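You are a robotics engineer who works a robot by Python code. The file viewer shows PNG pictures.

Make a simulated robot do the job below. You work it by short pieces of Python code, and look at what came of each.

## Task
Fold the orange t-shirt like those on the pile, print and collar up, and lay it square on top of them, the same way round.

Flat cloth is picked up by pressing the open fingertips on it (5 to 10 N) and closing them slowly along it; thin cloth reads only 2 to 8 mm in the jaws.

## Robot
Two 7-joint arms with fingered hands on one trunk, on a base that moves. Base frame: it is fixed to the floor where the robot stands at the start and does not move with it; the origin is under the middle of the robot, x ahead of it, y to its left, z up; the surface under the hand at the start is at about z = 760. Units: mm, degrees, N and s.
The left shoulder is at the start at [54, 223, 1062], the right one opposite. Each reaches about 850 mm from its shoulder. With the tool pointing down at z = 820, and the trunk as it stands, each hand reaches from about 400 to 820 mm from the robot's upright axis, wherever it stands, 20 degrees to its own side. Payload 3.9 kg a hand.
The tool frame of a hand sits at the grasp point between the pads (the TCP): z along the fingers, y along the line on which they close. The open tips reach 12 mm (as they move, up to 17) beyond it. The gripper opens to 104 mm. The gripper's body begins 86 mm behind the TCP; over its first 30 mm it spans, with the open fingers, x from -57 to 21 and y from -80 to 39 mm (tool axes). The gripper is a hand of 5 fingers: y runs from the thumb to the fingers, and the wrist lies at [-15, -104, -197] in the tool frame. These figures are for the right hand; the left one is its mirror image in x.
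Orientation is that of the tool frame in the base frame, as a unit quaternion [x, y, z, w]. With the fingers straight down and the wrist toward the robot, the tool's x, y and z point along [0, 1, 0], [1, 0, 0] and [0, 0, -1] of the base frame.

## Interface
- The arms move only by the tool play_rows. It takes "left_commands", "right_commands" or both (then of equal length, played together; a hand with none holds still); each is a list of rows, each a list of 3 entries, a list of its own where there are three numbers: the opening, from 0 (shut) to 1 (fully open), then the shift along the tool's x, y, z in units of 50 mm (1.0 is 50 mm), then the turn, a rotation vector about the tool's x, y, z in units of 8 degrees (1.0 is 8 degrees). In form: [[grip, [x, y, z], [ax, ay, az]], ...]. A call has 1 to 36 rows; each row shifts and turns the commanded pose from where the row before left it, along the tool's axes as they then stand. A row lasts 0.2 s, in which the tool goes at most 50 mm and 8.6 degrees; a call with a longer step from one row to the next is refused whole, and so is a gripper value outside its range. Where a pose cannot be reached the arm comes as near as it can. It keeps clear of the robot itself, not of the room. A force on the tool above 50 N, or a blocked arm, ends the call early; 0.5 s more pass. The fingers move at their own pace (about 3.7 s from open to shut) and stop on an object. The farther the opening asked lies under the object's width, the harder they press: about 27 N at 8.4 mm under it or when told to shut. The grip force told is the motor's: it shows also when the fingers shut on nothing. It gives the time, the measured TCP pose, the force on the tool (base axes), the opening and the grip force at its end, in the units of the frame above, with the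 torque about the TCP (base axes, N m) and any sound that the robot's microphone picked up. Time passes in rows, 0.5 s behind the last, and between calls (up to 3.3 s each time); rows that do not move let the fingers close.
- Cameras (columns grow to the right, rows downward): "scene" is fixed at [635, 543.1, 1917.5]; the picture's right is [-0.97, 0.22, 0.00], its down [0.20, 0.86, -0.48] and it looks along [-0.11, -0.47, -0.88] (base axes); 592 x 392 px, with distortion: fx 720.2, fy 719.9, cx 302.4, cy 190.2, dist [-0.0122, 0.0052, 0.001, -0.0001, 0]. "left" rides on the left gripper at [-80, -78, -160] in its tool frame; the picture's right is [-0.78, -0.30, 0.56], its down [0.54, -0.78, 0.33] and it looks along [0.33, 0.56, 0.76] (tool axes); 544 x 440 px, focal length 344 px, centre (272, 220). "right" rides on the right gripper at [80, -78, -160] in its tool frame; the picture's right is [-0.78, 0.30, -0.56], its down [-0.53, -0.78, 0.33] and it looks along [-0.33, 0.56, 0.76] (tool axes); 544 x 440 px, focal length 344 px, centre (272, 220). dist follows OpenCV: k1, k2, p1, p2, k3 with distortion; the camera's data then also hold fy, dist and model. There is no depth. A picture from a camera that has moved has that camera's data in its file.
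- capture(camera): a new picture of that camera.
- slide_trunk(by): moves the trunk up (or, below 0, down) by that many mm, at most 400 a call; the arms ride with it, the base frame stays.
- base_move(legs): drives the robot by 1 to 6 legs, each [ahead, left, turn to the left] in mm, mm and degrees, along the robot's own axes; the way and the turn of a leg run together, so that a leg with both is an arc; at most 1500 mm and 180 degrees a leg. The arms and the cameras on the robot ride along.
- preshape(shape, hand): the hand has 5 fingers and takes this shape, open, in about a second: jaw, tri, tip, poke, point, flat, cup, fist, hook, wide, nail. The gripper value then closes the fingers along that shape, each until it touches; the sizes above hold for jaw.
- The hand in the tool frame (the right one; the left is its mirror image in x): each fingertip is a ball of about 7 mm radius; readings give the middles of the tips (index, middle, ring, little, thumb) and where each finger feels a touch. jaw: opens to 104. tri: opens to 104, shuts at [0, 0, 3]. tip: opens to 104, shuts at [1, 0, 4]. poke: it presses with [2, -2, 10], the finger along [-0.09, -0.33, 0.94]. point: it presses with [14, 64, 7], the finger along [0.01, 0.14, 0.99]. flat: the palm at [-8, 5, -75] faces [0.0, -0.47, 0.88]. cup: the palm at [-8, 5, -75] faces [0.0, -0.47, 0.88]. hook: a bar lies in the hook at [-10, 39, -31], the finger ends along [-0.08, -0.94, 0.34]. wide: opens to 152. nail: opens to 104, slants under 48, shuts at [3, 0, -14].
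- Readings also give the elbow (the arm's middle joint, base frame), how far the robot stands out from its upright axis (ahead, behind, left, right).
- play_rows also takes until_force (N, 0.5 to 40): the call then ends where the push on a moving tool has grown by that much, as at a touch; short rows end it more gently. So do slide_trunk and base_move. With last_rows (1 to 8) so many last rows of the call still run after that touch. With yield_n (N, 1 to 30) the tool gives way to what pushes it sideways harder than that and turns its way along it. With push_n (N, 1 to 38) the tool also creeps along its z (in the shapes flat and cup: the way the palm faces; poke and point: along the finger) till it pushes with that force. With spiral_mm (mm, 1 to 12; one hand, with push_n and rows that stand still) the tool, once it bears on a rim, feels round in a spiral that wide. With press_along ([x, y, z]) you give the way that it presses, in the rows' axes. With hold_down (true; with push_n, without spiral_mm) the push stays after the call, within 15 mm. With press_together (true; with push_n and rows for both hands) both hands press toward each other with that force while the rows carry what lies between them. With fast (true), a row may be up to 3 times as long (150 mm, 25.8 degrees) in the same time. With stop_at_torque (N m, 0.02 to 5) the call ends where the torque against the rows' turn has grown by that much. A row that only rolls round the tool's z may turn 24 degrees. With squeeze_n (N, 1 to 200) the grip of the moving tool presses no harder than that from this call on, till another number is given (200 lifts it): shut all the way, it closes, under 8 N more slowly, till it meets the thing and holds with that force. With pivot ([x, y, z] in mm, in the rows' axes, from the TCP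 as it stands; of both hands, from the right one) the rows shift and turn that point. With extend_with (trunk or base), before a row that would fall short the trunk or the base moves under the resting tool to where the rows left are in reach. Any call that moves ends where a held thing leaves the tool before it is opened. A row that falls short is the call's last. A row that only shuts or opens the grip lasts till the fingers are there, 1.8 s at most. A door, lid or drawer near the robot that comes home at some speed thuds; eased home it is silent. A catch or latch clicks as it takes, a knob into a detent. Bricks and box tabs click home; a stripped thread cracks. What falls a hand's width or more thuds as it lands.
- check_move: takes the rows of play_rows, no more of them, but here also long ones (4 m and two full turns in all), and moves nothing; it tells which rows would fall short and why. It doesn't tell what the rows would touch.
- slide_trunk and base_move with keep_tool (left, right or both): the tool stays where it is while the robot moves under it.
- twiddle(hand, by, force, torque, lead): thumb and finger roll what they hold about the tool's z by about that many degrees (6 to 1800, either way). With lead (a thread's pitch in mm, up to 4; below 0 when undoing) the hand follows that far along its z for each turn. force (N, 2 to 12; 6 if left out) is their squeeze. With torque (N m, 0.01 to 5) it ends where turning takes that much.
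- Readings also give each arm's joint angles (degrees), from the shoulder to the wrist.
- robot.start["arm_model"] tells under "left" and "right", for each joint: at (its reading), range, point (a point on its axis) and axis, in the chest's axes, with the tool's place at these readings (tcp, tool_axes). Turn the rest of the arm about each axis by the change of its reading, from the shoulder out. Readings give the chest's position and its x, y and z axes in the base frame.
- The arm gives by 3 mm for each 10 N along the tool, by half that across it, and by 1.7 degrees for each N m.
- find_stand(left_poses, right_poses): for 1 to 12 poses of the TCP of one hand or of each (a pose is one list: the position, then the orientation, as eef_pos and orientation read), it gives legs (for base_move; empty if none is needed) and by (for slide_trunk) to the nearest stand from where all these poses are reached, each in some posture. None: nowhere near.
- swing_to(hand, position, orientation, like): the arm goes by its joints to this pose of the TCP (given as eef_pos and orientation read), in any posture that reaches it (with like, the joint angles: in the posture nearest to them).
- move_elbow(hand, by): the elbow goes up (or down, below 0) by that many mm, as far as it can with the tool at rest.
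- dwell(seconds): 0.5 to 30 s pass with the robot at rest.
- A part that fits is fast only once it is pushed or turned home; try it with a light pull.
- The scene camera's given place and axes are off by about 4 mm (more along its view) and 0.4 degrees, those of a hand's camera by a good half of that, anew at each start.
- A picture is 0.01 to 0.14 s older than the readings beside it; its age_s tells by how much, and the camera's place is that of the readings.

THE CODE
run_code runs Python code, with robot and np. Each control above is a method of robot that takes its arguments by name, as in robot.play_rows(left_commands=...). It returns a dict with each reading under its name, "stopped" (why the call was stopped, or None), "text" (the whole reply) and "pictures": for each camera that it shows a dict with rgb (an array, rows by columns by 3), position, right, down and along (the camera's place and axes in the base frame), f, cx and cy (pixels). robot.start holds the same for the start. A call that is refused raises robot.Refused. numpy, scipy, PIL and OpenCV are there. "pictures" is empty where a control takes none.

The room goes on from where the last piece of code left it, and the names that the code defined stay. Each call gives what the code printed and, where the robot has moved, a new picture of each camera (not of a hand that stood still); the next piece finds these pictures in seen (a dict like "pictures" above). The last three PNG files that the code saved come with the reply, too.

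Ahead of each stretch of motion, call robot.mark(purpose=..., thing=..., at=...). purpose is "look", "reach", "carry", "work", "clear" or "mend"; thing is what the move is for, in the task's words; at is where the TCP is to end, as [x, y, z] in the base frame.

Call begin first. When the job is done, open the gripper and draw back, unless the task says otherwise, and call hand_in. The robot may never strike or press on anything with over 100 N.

Request:
begin()

```text
The code runs in /workdir/runs/start0.
time_s: 0.0
left_eef_pos: [434.8, 346.1, 1025.8]
left_orientation: [0.706, 0.708, -0.002, 0.001]
left_force: [0.0, 0.0, 0.0]
left_torque: [0.0, 0.0, 0.0]
left_finger_gap: 103.6
left_grasp_force: 0.1
left_shape: jaw
left_fingertips: [[-6.2, 57.7, 2.9], [10.2, 58.7, 4.1], [28.0, 59.7, 0.4], [43.2, 57.5, -18.3], [-0.8, -58.8, 2.2]]
left_joint angles: [80.3, 73.6, -33.9, 120.6, 79.2, -98.2, 39.2]
left_elbow: [157.0, 534.0, 1045.0]
right_eef_pos: [541.0, -110.9, 1048.6]
right_orientation: [0.705, 0.709, 0.001, 0.001]
right_force: [0.0, 0.0, 0.0]
right_torque: [0.0, 0.0, 0.0]
right_finger_gap: 103.6
right_grasp_force: 0.0
right_shape: jaw
right_fingertips: [[5.7, 58.1, 3.5], [-10.0, 58.6, 3.5], [-27.7, 59.7, -0.1], [-43.3, 57.6, -18.9], [-0.5, -58.7, 2.2]]
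right_joint angles: [110.6, 33.2, -71.4, 100.6, -110.0, 97.3, -117.5]
right_elbow: [331.0, -386.0, 1127.0]
trunk travel left (down, up): [-185.0, 206.0]
robot x, y, heading: [1.3, 0.3, 0.2]
stands out: [620.0, 420.0, 610.0, 460.0]
chest position: [15.7, 1.2, 1067.6]
chest axes: [[0.9882, -0.0001, -0.1532], [0.0, 1.0, -0.0011], [0.1532, 0.0011, 0.9882]]
at 0 s; pictures: scene, right, left
```

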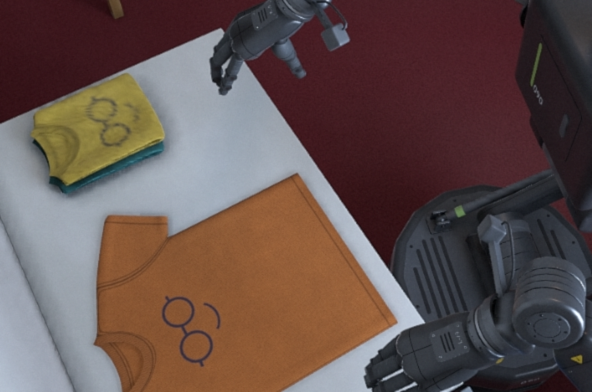

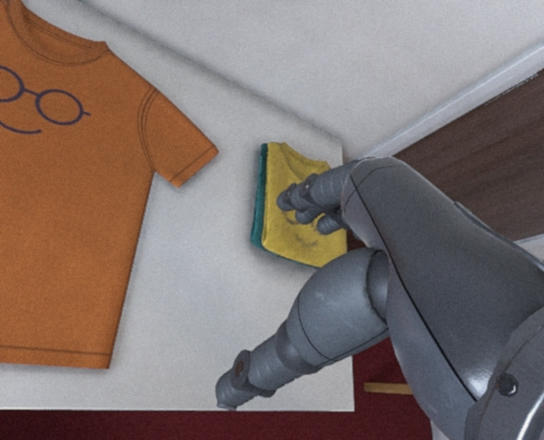

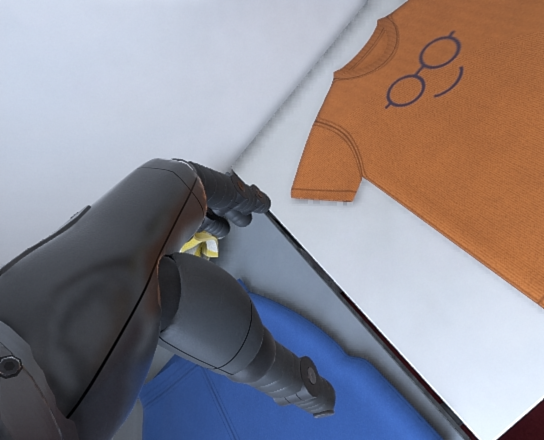

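```python
import numpy as np, cv2, json
from PIL import Image
print(robot.start.keys())
for k,v in robot.start['pictures'].items():
    print(k,{kk:(vv if kk!='rgb' else vv.shape) for kk,vv in v.items()})
print(robot.start['arm_model'])
P0=robot.start['pictures']
for k in P0:
    im=Image.fromarray(P0[k]['rgb']); im=im.resize((im.width*3,im.height*3),Image.LANCZOS); im.save(f'{k}0.png')
```

```text
dict_keys(['stopped', 'text', 'time_s', 'left_eef_pos', 'left_orientation', 'left_force', 'left_torque', 'left_finger_gap', 'left_grasp_force', 'left_shape', 'left_fingertips', 'left_joint angles', 'left_elbow', 'right_eef_pos', 'right_orientation', 'right_force', 'right_torque', 'right_finger_gap', 'right_grasp_force', 'right_shape', 'right_fingertips', 'right_joint angles', 'right_elbow', 'trunk travel left (down, up)', 'robot x, y, heading', 'stands out', 'chest position', 'chest axes', 'pictures', 'arm_model'])
scene {'position': array([ 635. ,  543.1, 1917.5]), 'right': array([-0.9748,  0.2231,  0.    ]), 'down': array([ 0.196 ,  0.8564, -0.4777]), 'along': array([-0.1066, -0.4657, -0.8785]), 'f': 720.2, 'cx': 302.4, 'cy': 190.2, 'fy': 719.9, 'dist': array([-0.0122,  0.0052,  0.001 , -0.0001,  0.    ]), 'model': 'radial', 'age_s': 0.023, 'rgb': (392, 592, 3)}
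right {'position': array([ 462.3,  -30.6, 1209.4]), 'right': array([ 0.2999, -0.7737,  0.558 ]), 'down': array([-0.7726, -0.54  , -0.3338]), 'along': array([ 0.5596, -0.331 , -0.7598]), 'f': 344.4, 'cx': 272.0, 'cy': 220.0, 'age_s': 0.047, 'rgb': (440, 544, 3)}
left {'position': array([ 357.3,  266.9, 1185.9]), 'right': array([-0.2952, -0.7794, -0.5527]), 'down': array([-0.7787,  0.5314, -0.3336]), 'along': array([ 0.5536,  0.3319, -0.7638]), 'f': 344.4, 'cx': 272.0, 'cy': 220.0, 'age_s': 0.052, 'rgb': (440, 544, 3)}
{'left': {'at': [80.3, 73.55, -33.94, 120.57, 79.22, -98.23, 39.22], 'range': [[-66.0, 170.0], [-23.0, 147.0], [-147.0, 147.0], [2.0, 144.0], [-164.0, 164.0], [-115.0, 115.0], [-172.0, 172.0]], 'point': [[38.2, 152.4, 0.6], [38.2, 221.9, 0.7], [65.6, 316.2, -3.9], [142.9, 533.0, 0.1], [196.3, 487.4, 69.7], [285.2, 359.0, 203.5], [324.6, 359.0, 165.1]], 'axis': [[0.0002, -1.0, -0.0011], [0.167, -0.001, 0.986], [-0.279, -0.9592, 0.0463], [0.6913, -0.234, -0.6836], [-0.432, 0.6245, -0.6507], [-0.4397, -0.7758, -0.4526], [-0.7174, 0.0002, 0.6967]], 'slides': [False, False, False, False, False, False, False], 'tcp': [418.7, 343.9, 24.6], 'tool_axes': [[-0.001, 1.0, -0.0013], [0.9881, 0.0012, 0.1537], [0.1537, -0.0012, -0.9881]]}, 'right': {'at': [110.6, 33.18, -71.43, 100.64, -109.97, 97.26, -117.5], 'range': [[-66.0, 170.0], [-23.0, 147.0], [-147.0, 147.0], [2.0, 144.0], [-164.0, 164.0], [-115.0, 115.0], [-172.0, 172.0]], 'point': [[38.3, -154.7, 0.3], [38.3, -224.2, 0.2], [115.2, -278.0, 29.2], [302.2, -387.7, 106.5], [340.5, -310.3, 154.7], [386.1, -129.3, 240.9], [425.7, -129.0, 202.7]], 'axis': [[0.0002, -1.0, -0.0011], [0.3533, 0.0011, -0.9355], [0.783, -0.5475, 0.2951], [-0.4979, -0.2674, 0.825], [0.2217, 0.8804, 0.4192], [-0.618, 0.4594, -0.638], [0.7202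, 0.0054, -0.6938]], 'slides': [False, False, False, False, False, False, False], 'tcp': [520.2, -113.2, 62.6], 'tool_axes': [[-0.0056, 1.0, 0.0019], [0.9875, 0.0053, 0.1577], [0.1576, 0.0027, -0.9875]]}}
at 0 s; pictures: scene0.png, right0.png, left0.png
```

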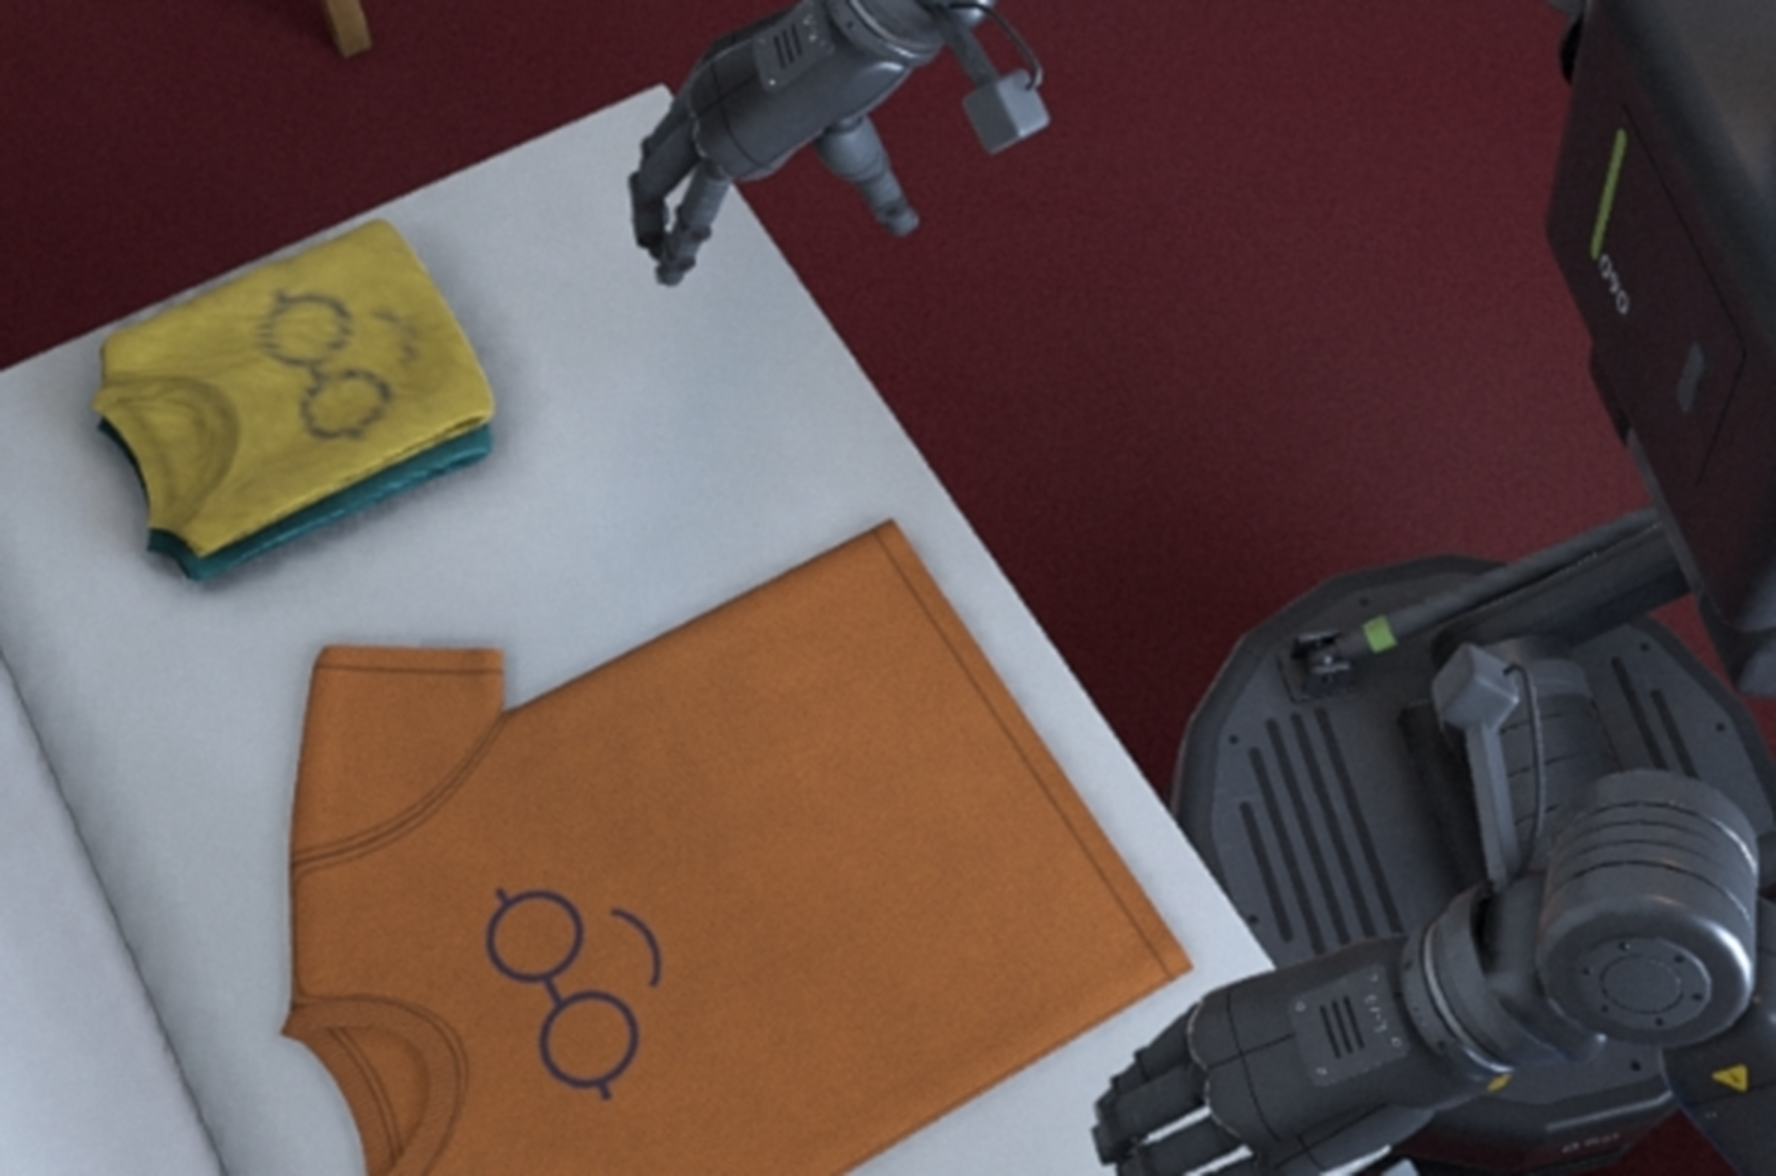

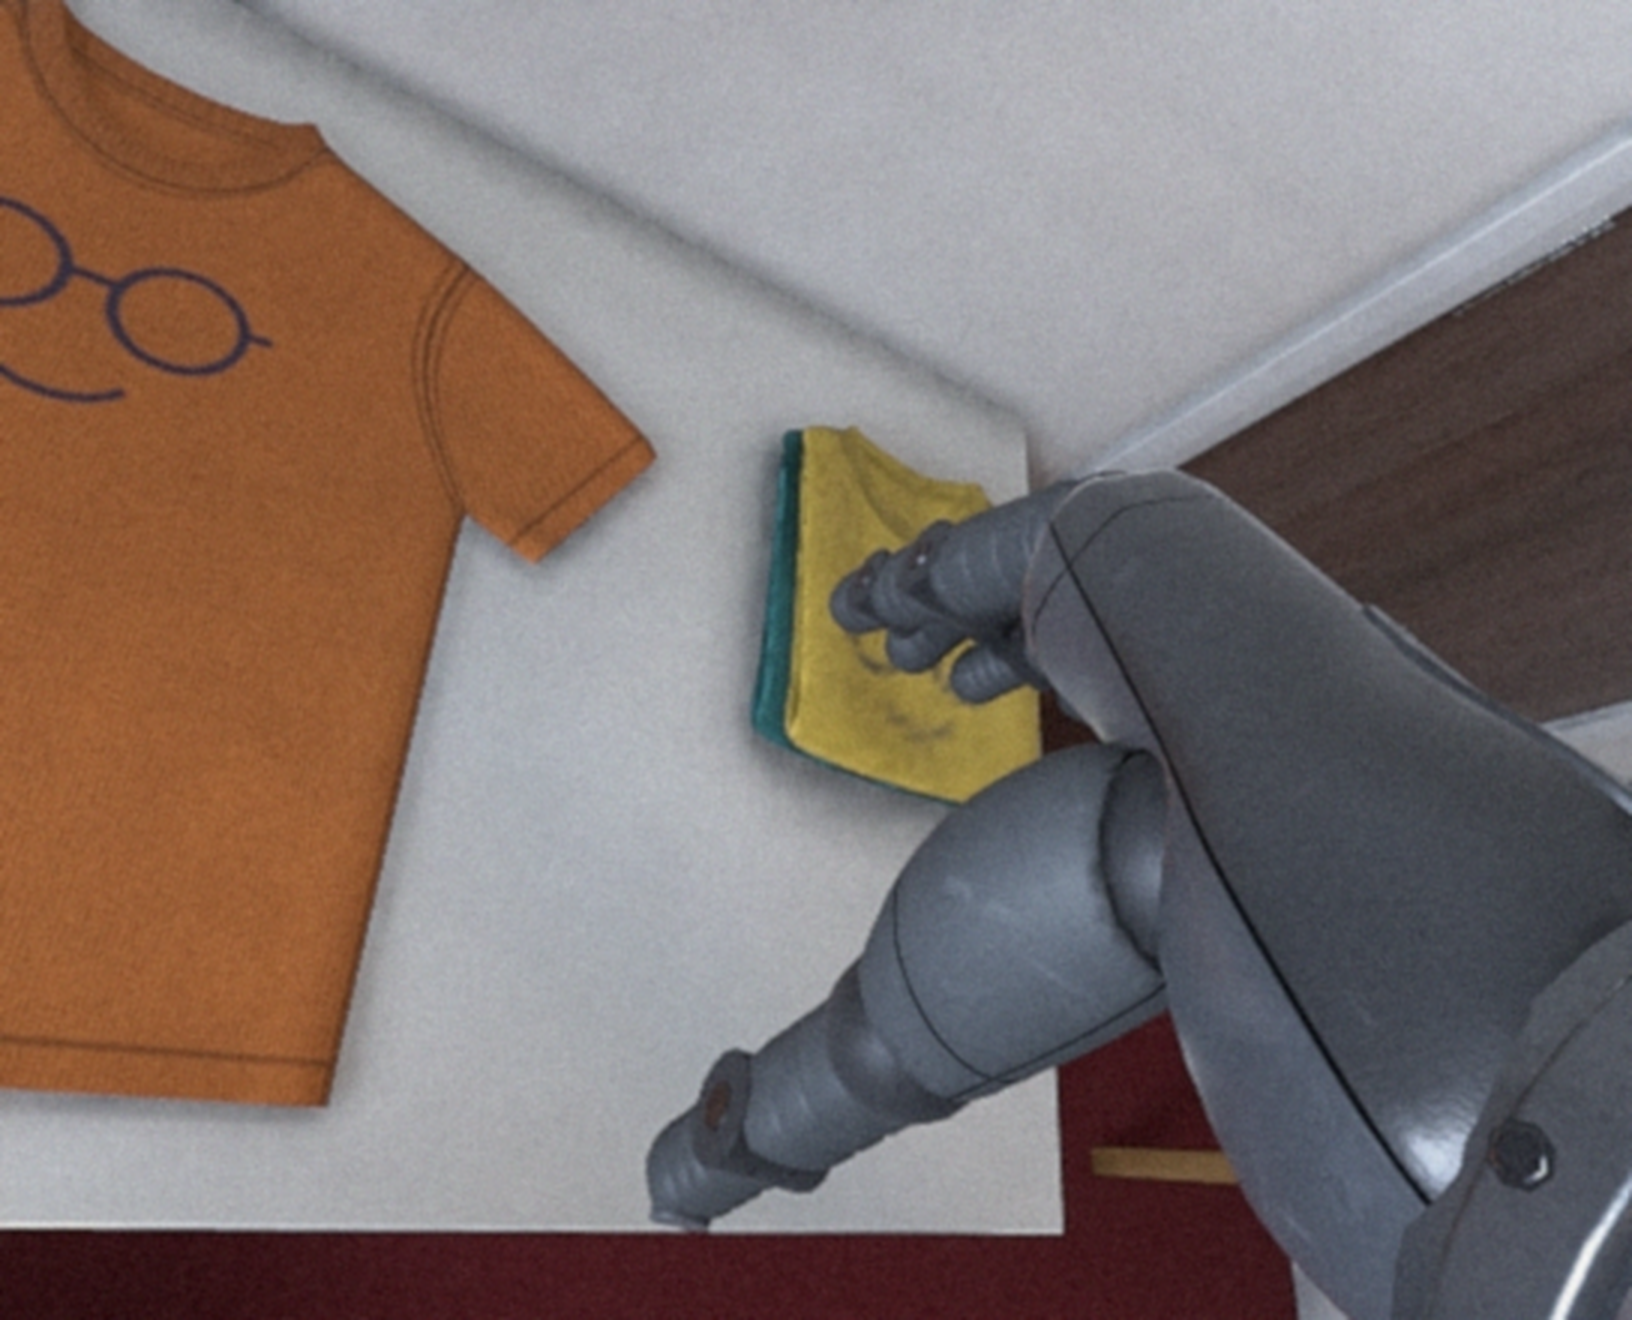

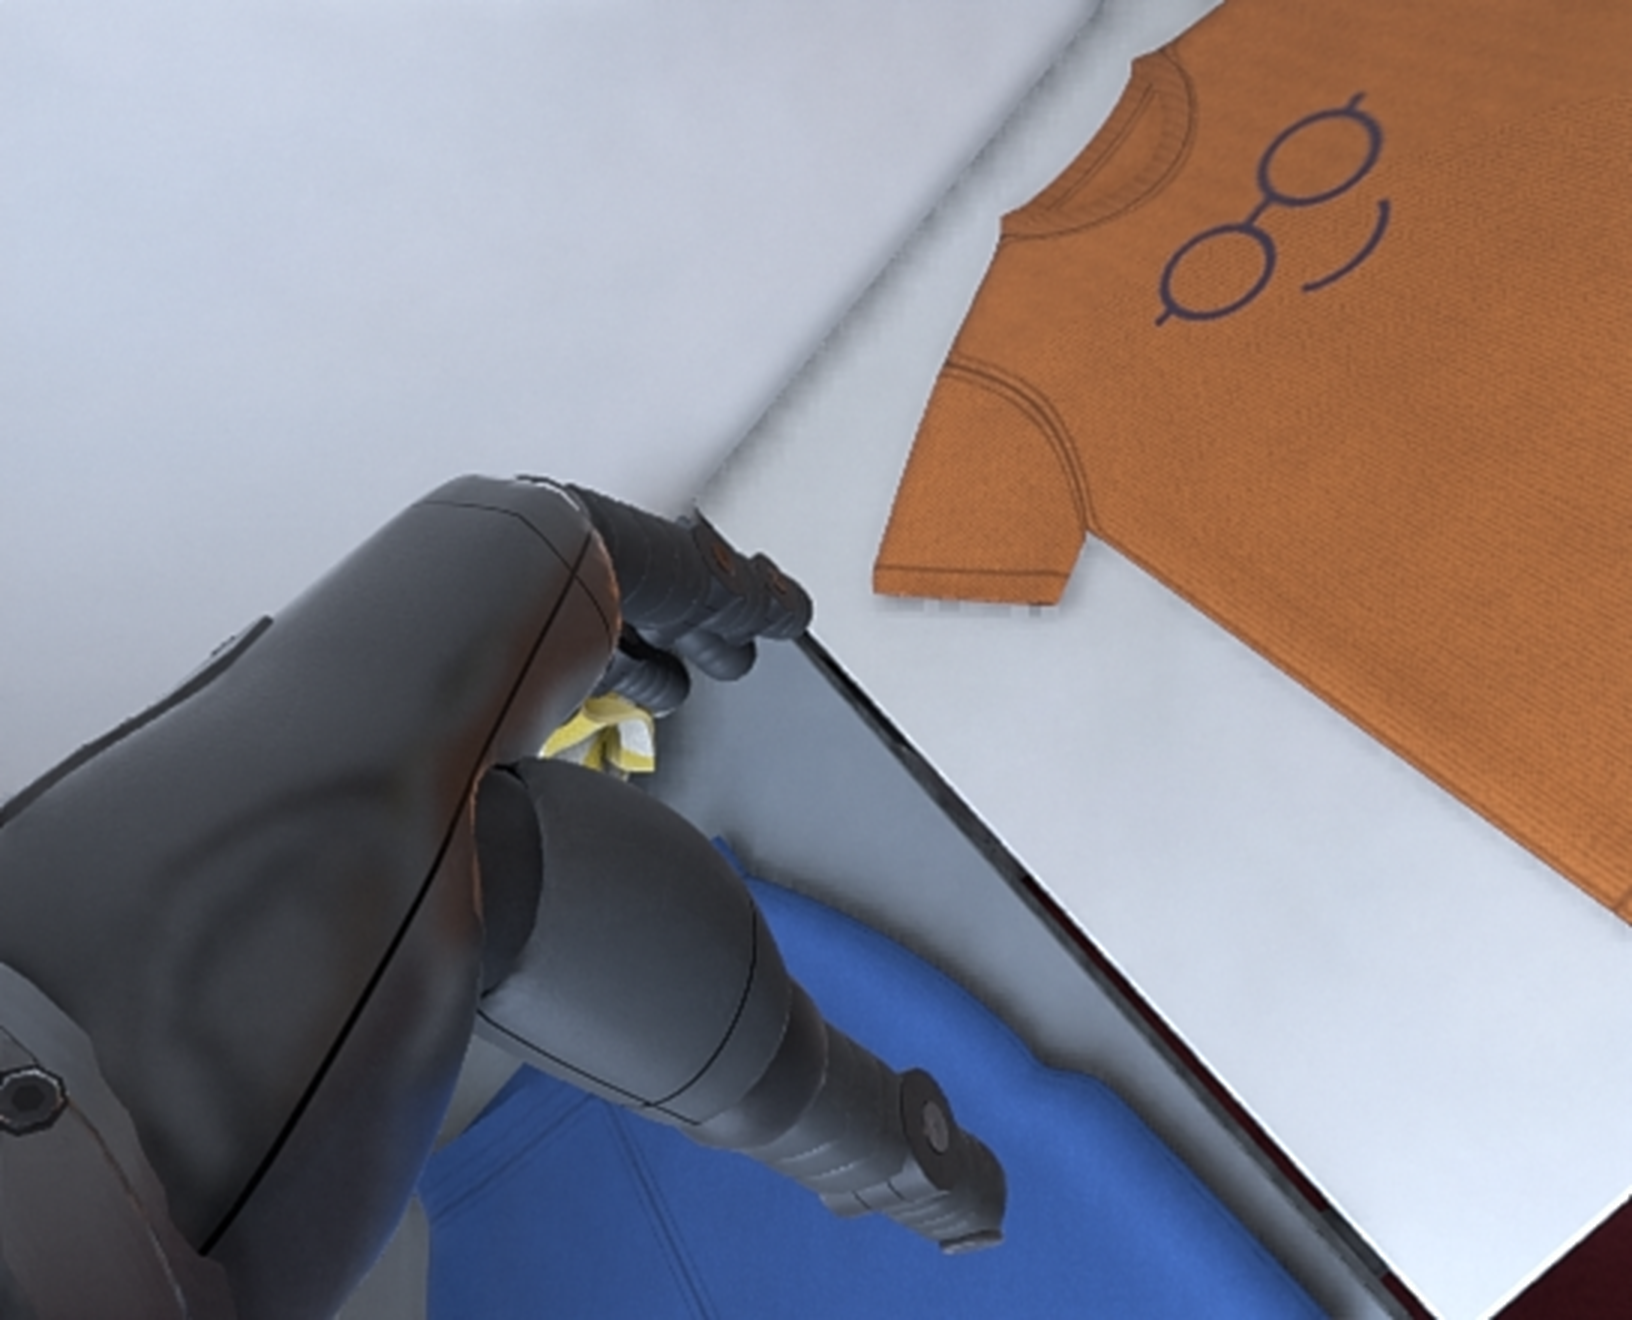

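```python
def proj(cam,pts):
    pts=np.atleast_2d(np.asarray(pts,float))
    d=pts-cam['position']
    X=d@cam['right'];Y=d@cam['down'];Z=d@cam['along']
    x=X/Z;y=Y/Z
    if 'dist' in cam and cam['dist'] is not None:
        k1,k2,p1,p2,k3=cam['dist'];r2=x*x+y*y
        f=1+k1*r2+k2*r2**2+k3*r2**3
        x,y=x*f+2*p1*x*y+p2*(r2+2*x*x), y*f+p1*(r2+2*y*y)+2*p2*x*y
    u=cam['f']*x+cam['cx'];v=cam.get('fy',cam['f'])*y+cam['cy']
    u[Z<=0]=-1e4
    return np.stack([u,v],-1)
def ray(cam,u,v):
    K=np.array([[cam['f'],0,cam['cx']],[0,cam.get('fy',cam['f']),cam['cy']],[0,0,1.]])
    D=np.array(cam['dist']) if 'dist' in cam and cam['dist'] is not None else np.zeros(5)
    x,y=cv2.undistortPoints(np.array([[[u,v]]],float),K,D)[0,0]
    d=x*cam['right']+y*cam['down']+cam['along'];return d/np.linalg.norm(d)
def bp(cam,u,v,z=760):
    d=ray(cam,u,v);t=(z-cam['position'][2])/d[2];return cam['position']+t*d
def tri(obs):
    A=np.zeros((3,3));b=np.zeros(3)
    for cam,u,v in obs:
        d=ray(cam,u,v);M=np.eye(3)-np.outer(d,d);A+=M;b+=M@cam['position']
    p=np.linalg.solve(A,b)
    return p,[np.round(proj(c,p)[0]-[u,v],1) for c,u,v in obs]
def ortho(cam,z=760,xr=(250,1100),yr=(-650,600),s=1.2,grid=True,step=50):
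    # image: up = +x, left = +y
    H=int((xr[1]-xr[0])*s);W=int((yr[1]-yr[0])*s)
    xs=xr[1]-(np.arange(H)+.5)/s;ys=yr[1]-(np.arange(W)+.5)/s
    X,Y=np.meshgrid(xs,ys,indexing='ij')
    uv=proj(cam,np.stack([X.ravel(),Y.ravel(),np.full(X.size,z)],-1)).reshape(H,W,2).astype(np.float32)
    im=cv2.remap(cam['rgb'],uv[...,0]-.5*0,uv[...,1]-.5*0,cv2.INTER_CUBIC)
    if grid:
        im=im.copy();o=im.copy()
        for x in range(int(np.ceil(xr[0]/step)*step),xr[1],step):
            r=int((xr[1]-x)*s);cv2.line(o,(0,r),(W,r),(255,255,255) if x%100 else (0,255,255),1)
        for y in range(int(np.ceil(yr[0]/step)*step),yr[1],step):
            c=int((yr[1]-y)*s);cv2.line(o,(c,0),(c,H),(255,255,255) if y%100 else (0,255,255),1)
        im=cv2.addWeighted(im,.7,o,.3,0)
        for x in range(int(np.ceil(xr[0]/100)*100),xr[1],100):
            r=int((xr[1]-x)*s);cv2.putText(im,str(x),(2,r-2),0,.5,(0,255,0),1)
        for y in range(int(np.ceil(yr[0]/100)*100),yr[1],100):
            c=int((yr[1]-y)*s);cv2.putText(im,str(y),(c+2,14),0,.5,(0,255,0),1)
    return im
def save(im,n): Image.fromarray(im).save(n+'.png')
for k in P0: save(ortho(P0[k]),'o_'+k)
S,R,L=P0['scene'],P0['right'],P0['left']
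pairs={'hemR':[(S,892/3,520/3),(R,327/3,1105/3)],
'slvR_low':[(S,502/3,650/3),(R,534/3,563/3)],
'slvR_up':[(S,322/3,647/3),(R,656/3,457/3)],
'pitR':[(S,505/3,712/3),(R,465/3,515/3)],
'neckR':[(S,283/3,1032/3),(R,316/3,125/3),(L,1132/3,60/3)],
'tablecorner':[(S,665/3,85/3),(R,1063/3,1233/3)],
'pile_y_nearL':[(S,494/3,412/3),(R,787/3,738/3)],
'pile_y_farL':[(S,200/3,556/3),(R,805/3,428/3)],
'pile_y_neckL':[(S,150/3,525/3),(R,853/3,428/3)],
'pile_y_neckR':[(S,95/3,405/3),(R,980/3,486/3)],
'pile_t_farL':[(S,195/3,580/3),(R,785/3,433/3)],
'pile_t_nearL':[(S,490/3,452/3),(R,755/3,728/3)],
'bridge':[(S,553/3,990/3),(R,93/3,277/3),(L,1260/3,212/3)],
}
for k,o in pairs.items():
    p,e=tri([(c,u-.33,v-.33) for c,u,v in o]);print(k,p.round(1),e)
```

```text
hemR [ 495.8 -106.   762.9] [array([0.5, 0.1]), array([ 0.7, -0.6])]
slvR_low [741.  -66.5 767.1] [array([1.1, 0.9]), array([ 1.8, -0.3])]
slvR_up [845.4 -92.9 763.7] [array([1.4, 1.6]), array([ 2.3, -0.2])]
pitR [745.  -28.  762.8] [array([1.2, 0.9]), array([ 1.9, -0.4])]
neckR [890.2 138.3 759.5] [array([1.4, 3.2]), array([0.9, 0.6]), array([ 1.4, -2.9])]
tablecorner [ 574.  -480.1  762.9] [array([-0. ,  0.6]), array([0.7, 0.4])]
pile_y_nearL [ 721.5 -215.7  792.6] [array([1.1, 1.6]), array([ 2.4, -0.1])]
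pile_y_farL [ 906.  -154.4  792.3] [array([1. , 1.5]), array([ 1.8, -0. ])]
pile_y_neckL [ 934.1 -182.9  790.8] [array([1. , 1.8]), array([2., 0.])]
pile_y_neckR [ 962.6 -277.3  793.6] [array([0.4, 1. ]), array([1. , 0.1])]
pile_t_farL [ 914.9 -151.1  771. ] [array([1.1, 1.7]), array([ 2.1, -0. ])]
pile_t_nearL [ 730.4 -206.   767.1] [array([0.6, 0.8]), array([ 1.2, -0.1])]
bridge [741.6 147.5 760.1] [array([2.1, 2.7]), array([2.1, 0.8]), array([ 0.9, -2.8])]
at 0 s; pictures: o_scene.png, o_right.png, o_left.png
```

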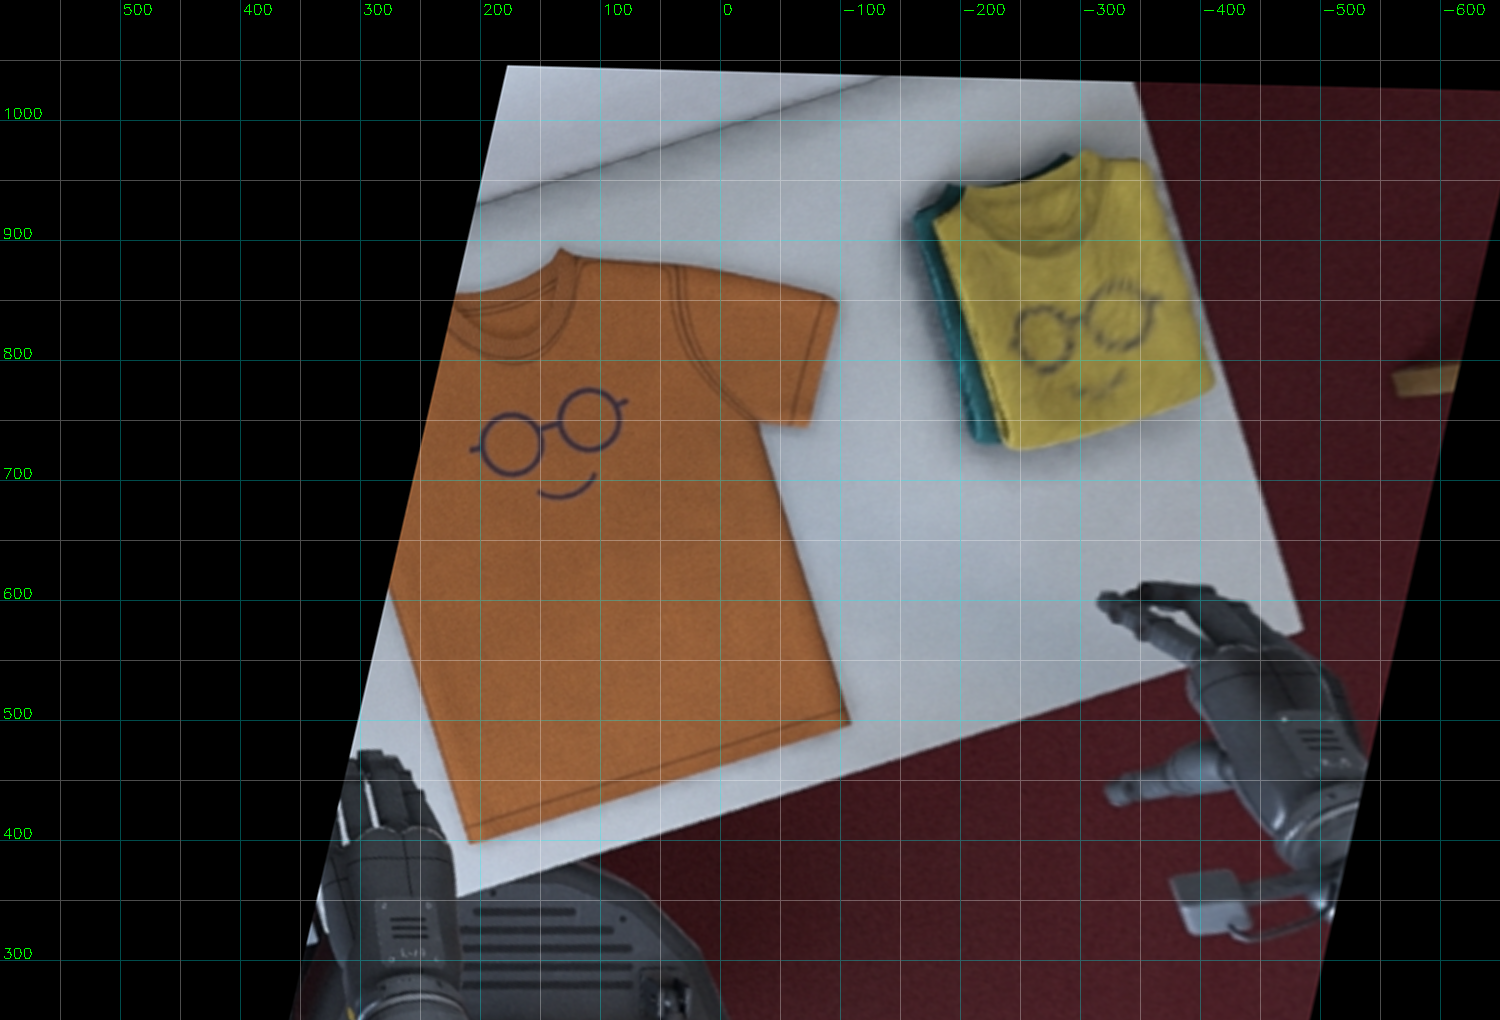

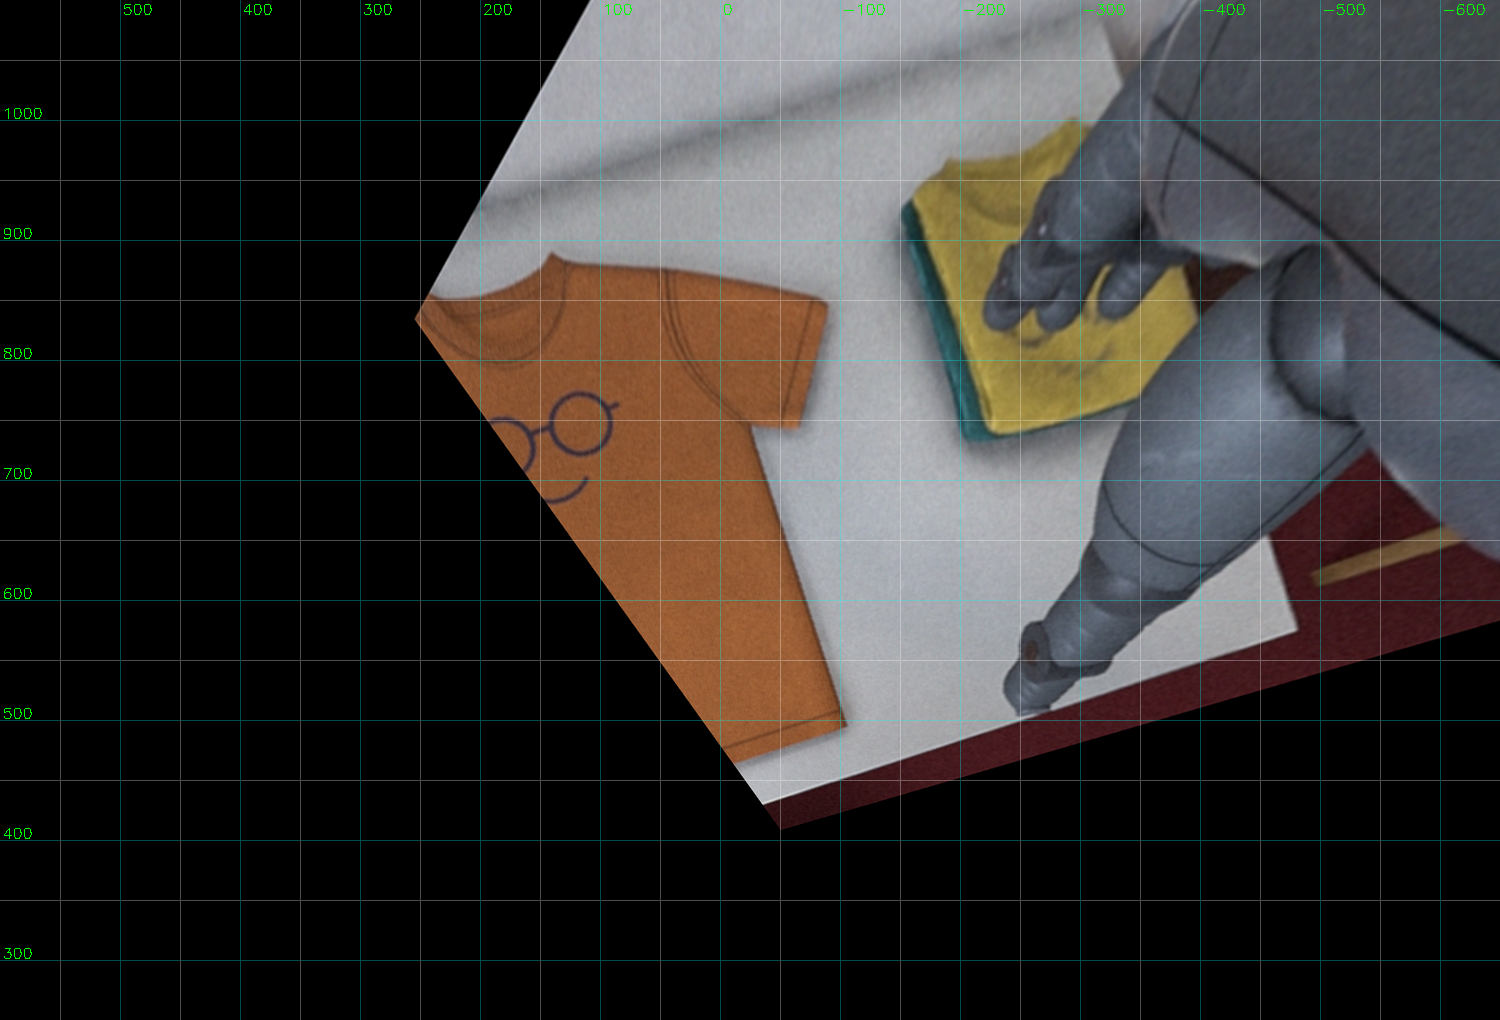

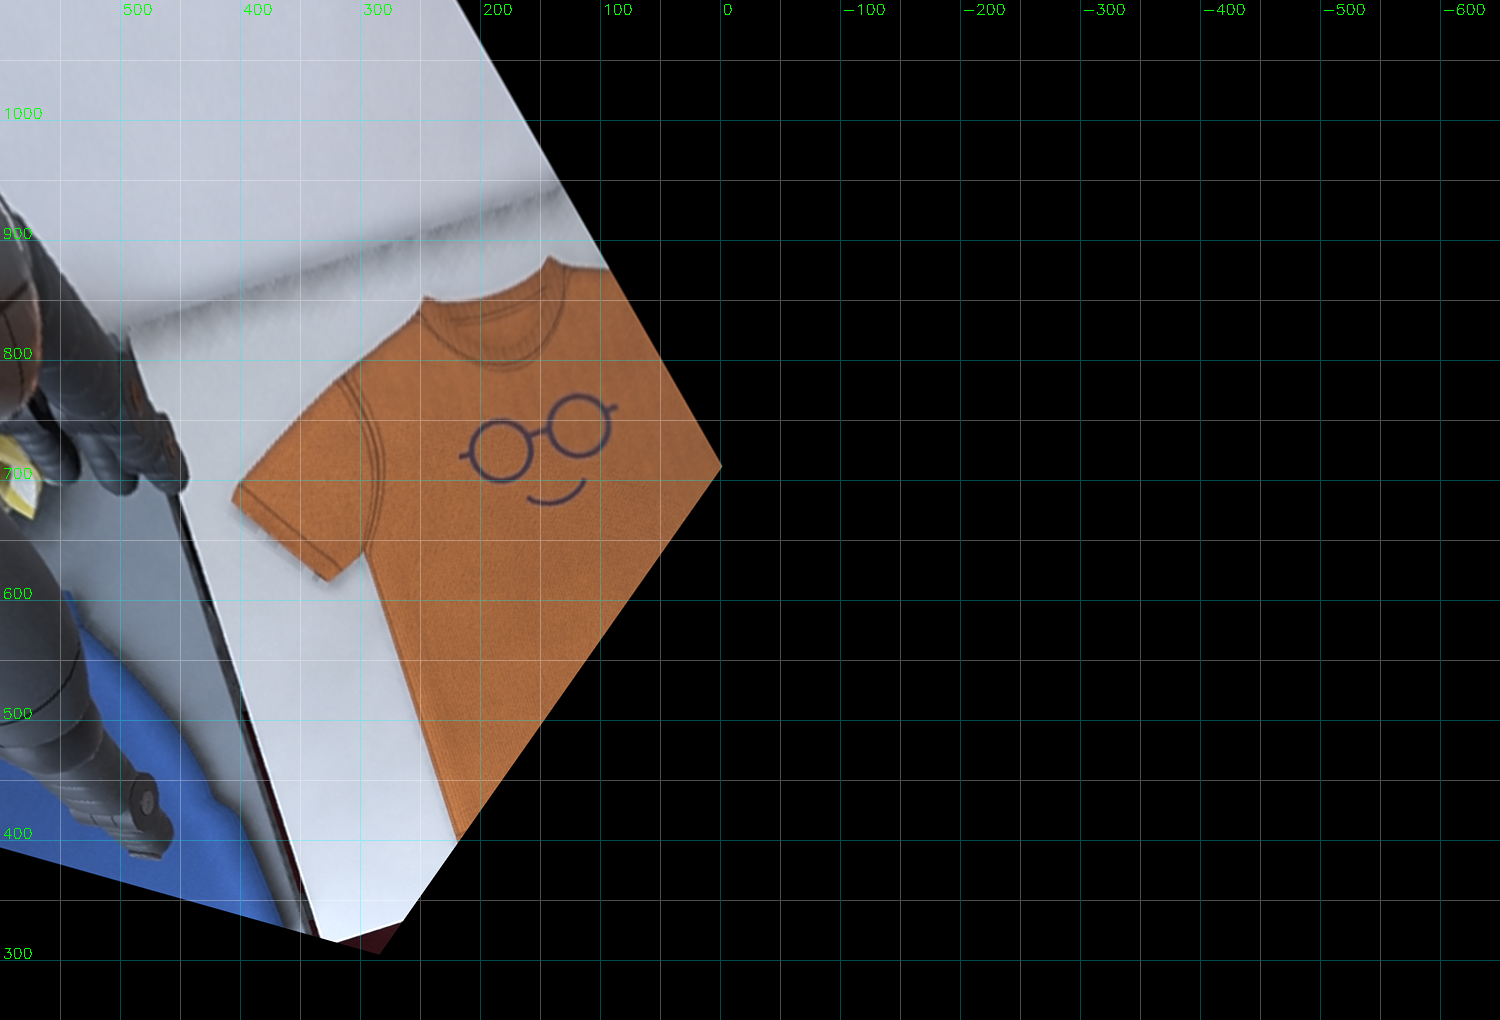

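```python
c1=bp(R,1063/3-.33,1233/3-.33); c2=bp(L,1460/3-.33,1340/3-.33); c3=bp(R,0,1226/3-.33)
print(c1,c2,c3, np.degrees(np.arctan2(c1[0]-c2[0],c2[1]-c1[1])), np.degrees(np.arctan2(c1[0]-c3[0],c3[1]-c1[1])))
TH=np.radians(17.9)
U=np.array([np.cos(TH),np.sin(TH),0]);V=np.array([-np.sin(TH),np.cos(TH),0]);Z=np.array([0,0,1.])
def T(p): p=np.asarray(p,float);return np.stack([p@U,p@V,p[...,2]],-1)
def B(u,v,z): return u*U+v*V+z*Z
def orthoT(cam,z=762,ur=(350,1000),vr=(-700,280),s=1.5,grid=True,step=50):
    H=int((ur[1]-ur[0])*s);W=int((vr[1]-vr[0])*s)
    us=ur[1]-(np.arange(H)+.5)/s;vs=vr[1]-(np.arange(W)+.5)/s
    X,Y=np.meshgrid(us,vs,indexing='ij')
    pts=X.reshape(-1,1)*U+Y.reshape(-1,1)*V+z*Z
    uv=proj(cam,pts).reshape(H,W,2).astype(np.float32)
    im=cv2.remap(cam['rgb'],uv[...,0],uv[...,1],cv2.INTER_CUBIC)
    if grid:
        o=im.copy()
        for x in range(int(np.ceil(ur[0]/step)*step),ur[1],step):
            r=int((ur[1]-x)*s);cv2.line(o,(0,r),(W,r),(255,255,255) if x%100 else (0,255,255),1)
        for y in range(int(np.ceil(vr[0]/step)*step),vr[1],step):
            c=int((vr[1]-y)*s);cv2.line(o,(c,0),(c,H),(255,255,255) if y%100 else (0,255,255),1)
        im=cv2.addWeighted(im,.7,o,.3,0)
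        for x in range(int(np.ceil(ur[0]/step)*step),ur[1],step):
            r=int((ur[1]-x)*s);cv2.putText(im,str(x),(2,r-2),0,.45,(0,255,0),1)
        for y in range(int(np.ceil(vr[0]/step)*step),vr[1],step):
            c=int((vr[1]-y)*s);cv2.putText(im,str(y),(c+2,14),0,.45,(0,255,0),1)
    return im
oL,oR,oS=orthoT(L),orthoT(R),orthoT(S)
m=oR.copy(); m[:,:560]=oL[:,:560]; m[oL.sum(-1)+0<5] = oR[oL.sum(-1)<5]
save(m,'m');save(oS,'s')
a=orthoT(S,792,(560,900),(-660,-360),3);b=orthoT(R,792,(560,900),(-660,-360),3)
save(np.hstack([a,b]),'pile')
for k,o in pairs.items():
    p,e=tri([(c,u-.33,v-.33) for c,u,v in o]);print(k,T(p).round(1))
print(T(c1),T(c2))
for n,c,u,v in [('neckL',L,1002,217),('neckR',L,1132,60),('slvL_up',L,873,594),('slvL_low',L,1058,605),('pitL',L,1087,533),('shL',L,947,362),('hemL',S,1192,968),('hemR',S,892,520),('hemR',R,327,1105),('shR',R,467,268),('slvRup',R,656,457),('slvRlow',R,534,563),('pitR',R,465,515),('neckR',R,316,125),('wall',L,695,490),('wall',R,1022,410)]:
    print(n,T(bp(c,u/3-.33,v/3-.33,762)).round(1))
```

```text
[ 574.83755    -481.35235426  760.        ] [311.76663025 329.82913971 760.        ] [429.88604361 -35.55500783 760.        ] 17.968182989937187 18.011992598888813
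hemR [ 439.2 -253.2  762.9]
slvR_low [ 684.7 -291.1  767.1]
slvR_up [ 776.  -348.3  763.7]
pitR [ 700.3 -255.6  762.8]
neckR [ 889.7 -142.   759.5]
tablecorner [ 398.6 -633.3  762.9]
pile_y_nearL [ 620.3 -427.1  792.6]
pile_y_farL [ 814.7 -425.4  792.3]
pile_y_neckL [ 832.7 -461.2  790.8]
pile_y_neckR [ 830.8 -559.7  793.6]
pile_t_farL [ 824.2 -425.   771. ]
pile_t_nearL [ 631.8 -420.5  767.1]
bridge [751.1 -87.6 760.1]
[ 399.06536414 -634.73233176  760.        ] [398.05054949 218.04002656 760.        ]
neckL [883.9 -27.3 762. ]
neckR [ 884.9 -135.   762. ]
slvL_up [772.3 178.2 762. ]
slvL_low [683.1 121.6 762. ]
pitL [698.   87.1 762. ]
shL [842.3  56.8 762. ]
hemL [442.4  76.9 762. ]
hemR [ 439.5 -254.4  762. ]
hemR [ 438.5 -252.8  762. ]
shR [ 842.8 -226.3  762. ]
slvRup [ 775. -345.  762.]
slvRlow [ 686.1 -290.   762. ]
pitR [ 699.1 -253.3  762. ]
neckR [ 887.3 -140.9  762. ]
wall [939.9 209.6 762. ]
wall [ 949.7 -631.4  762. ]
at 0 s; pictures: m.png, s.png, pile.png
```

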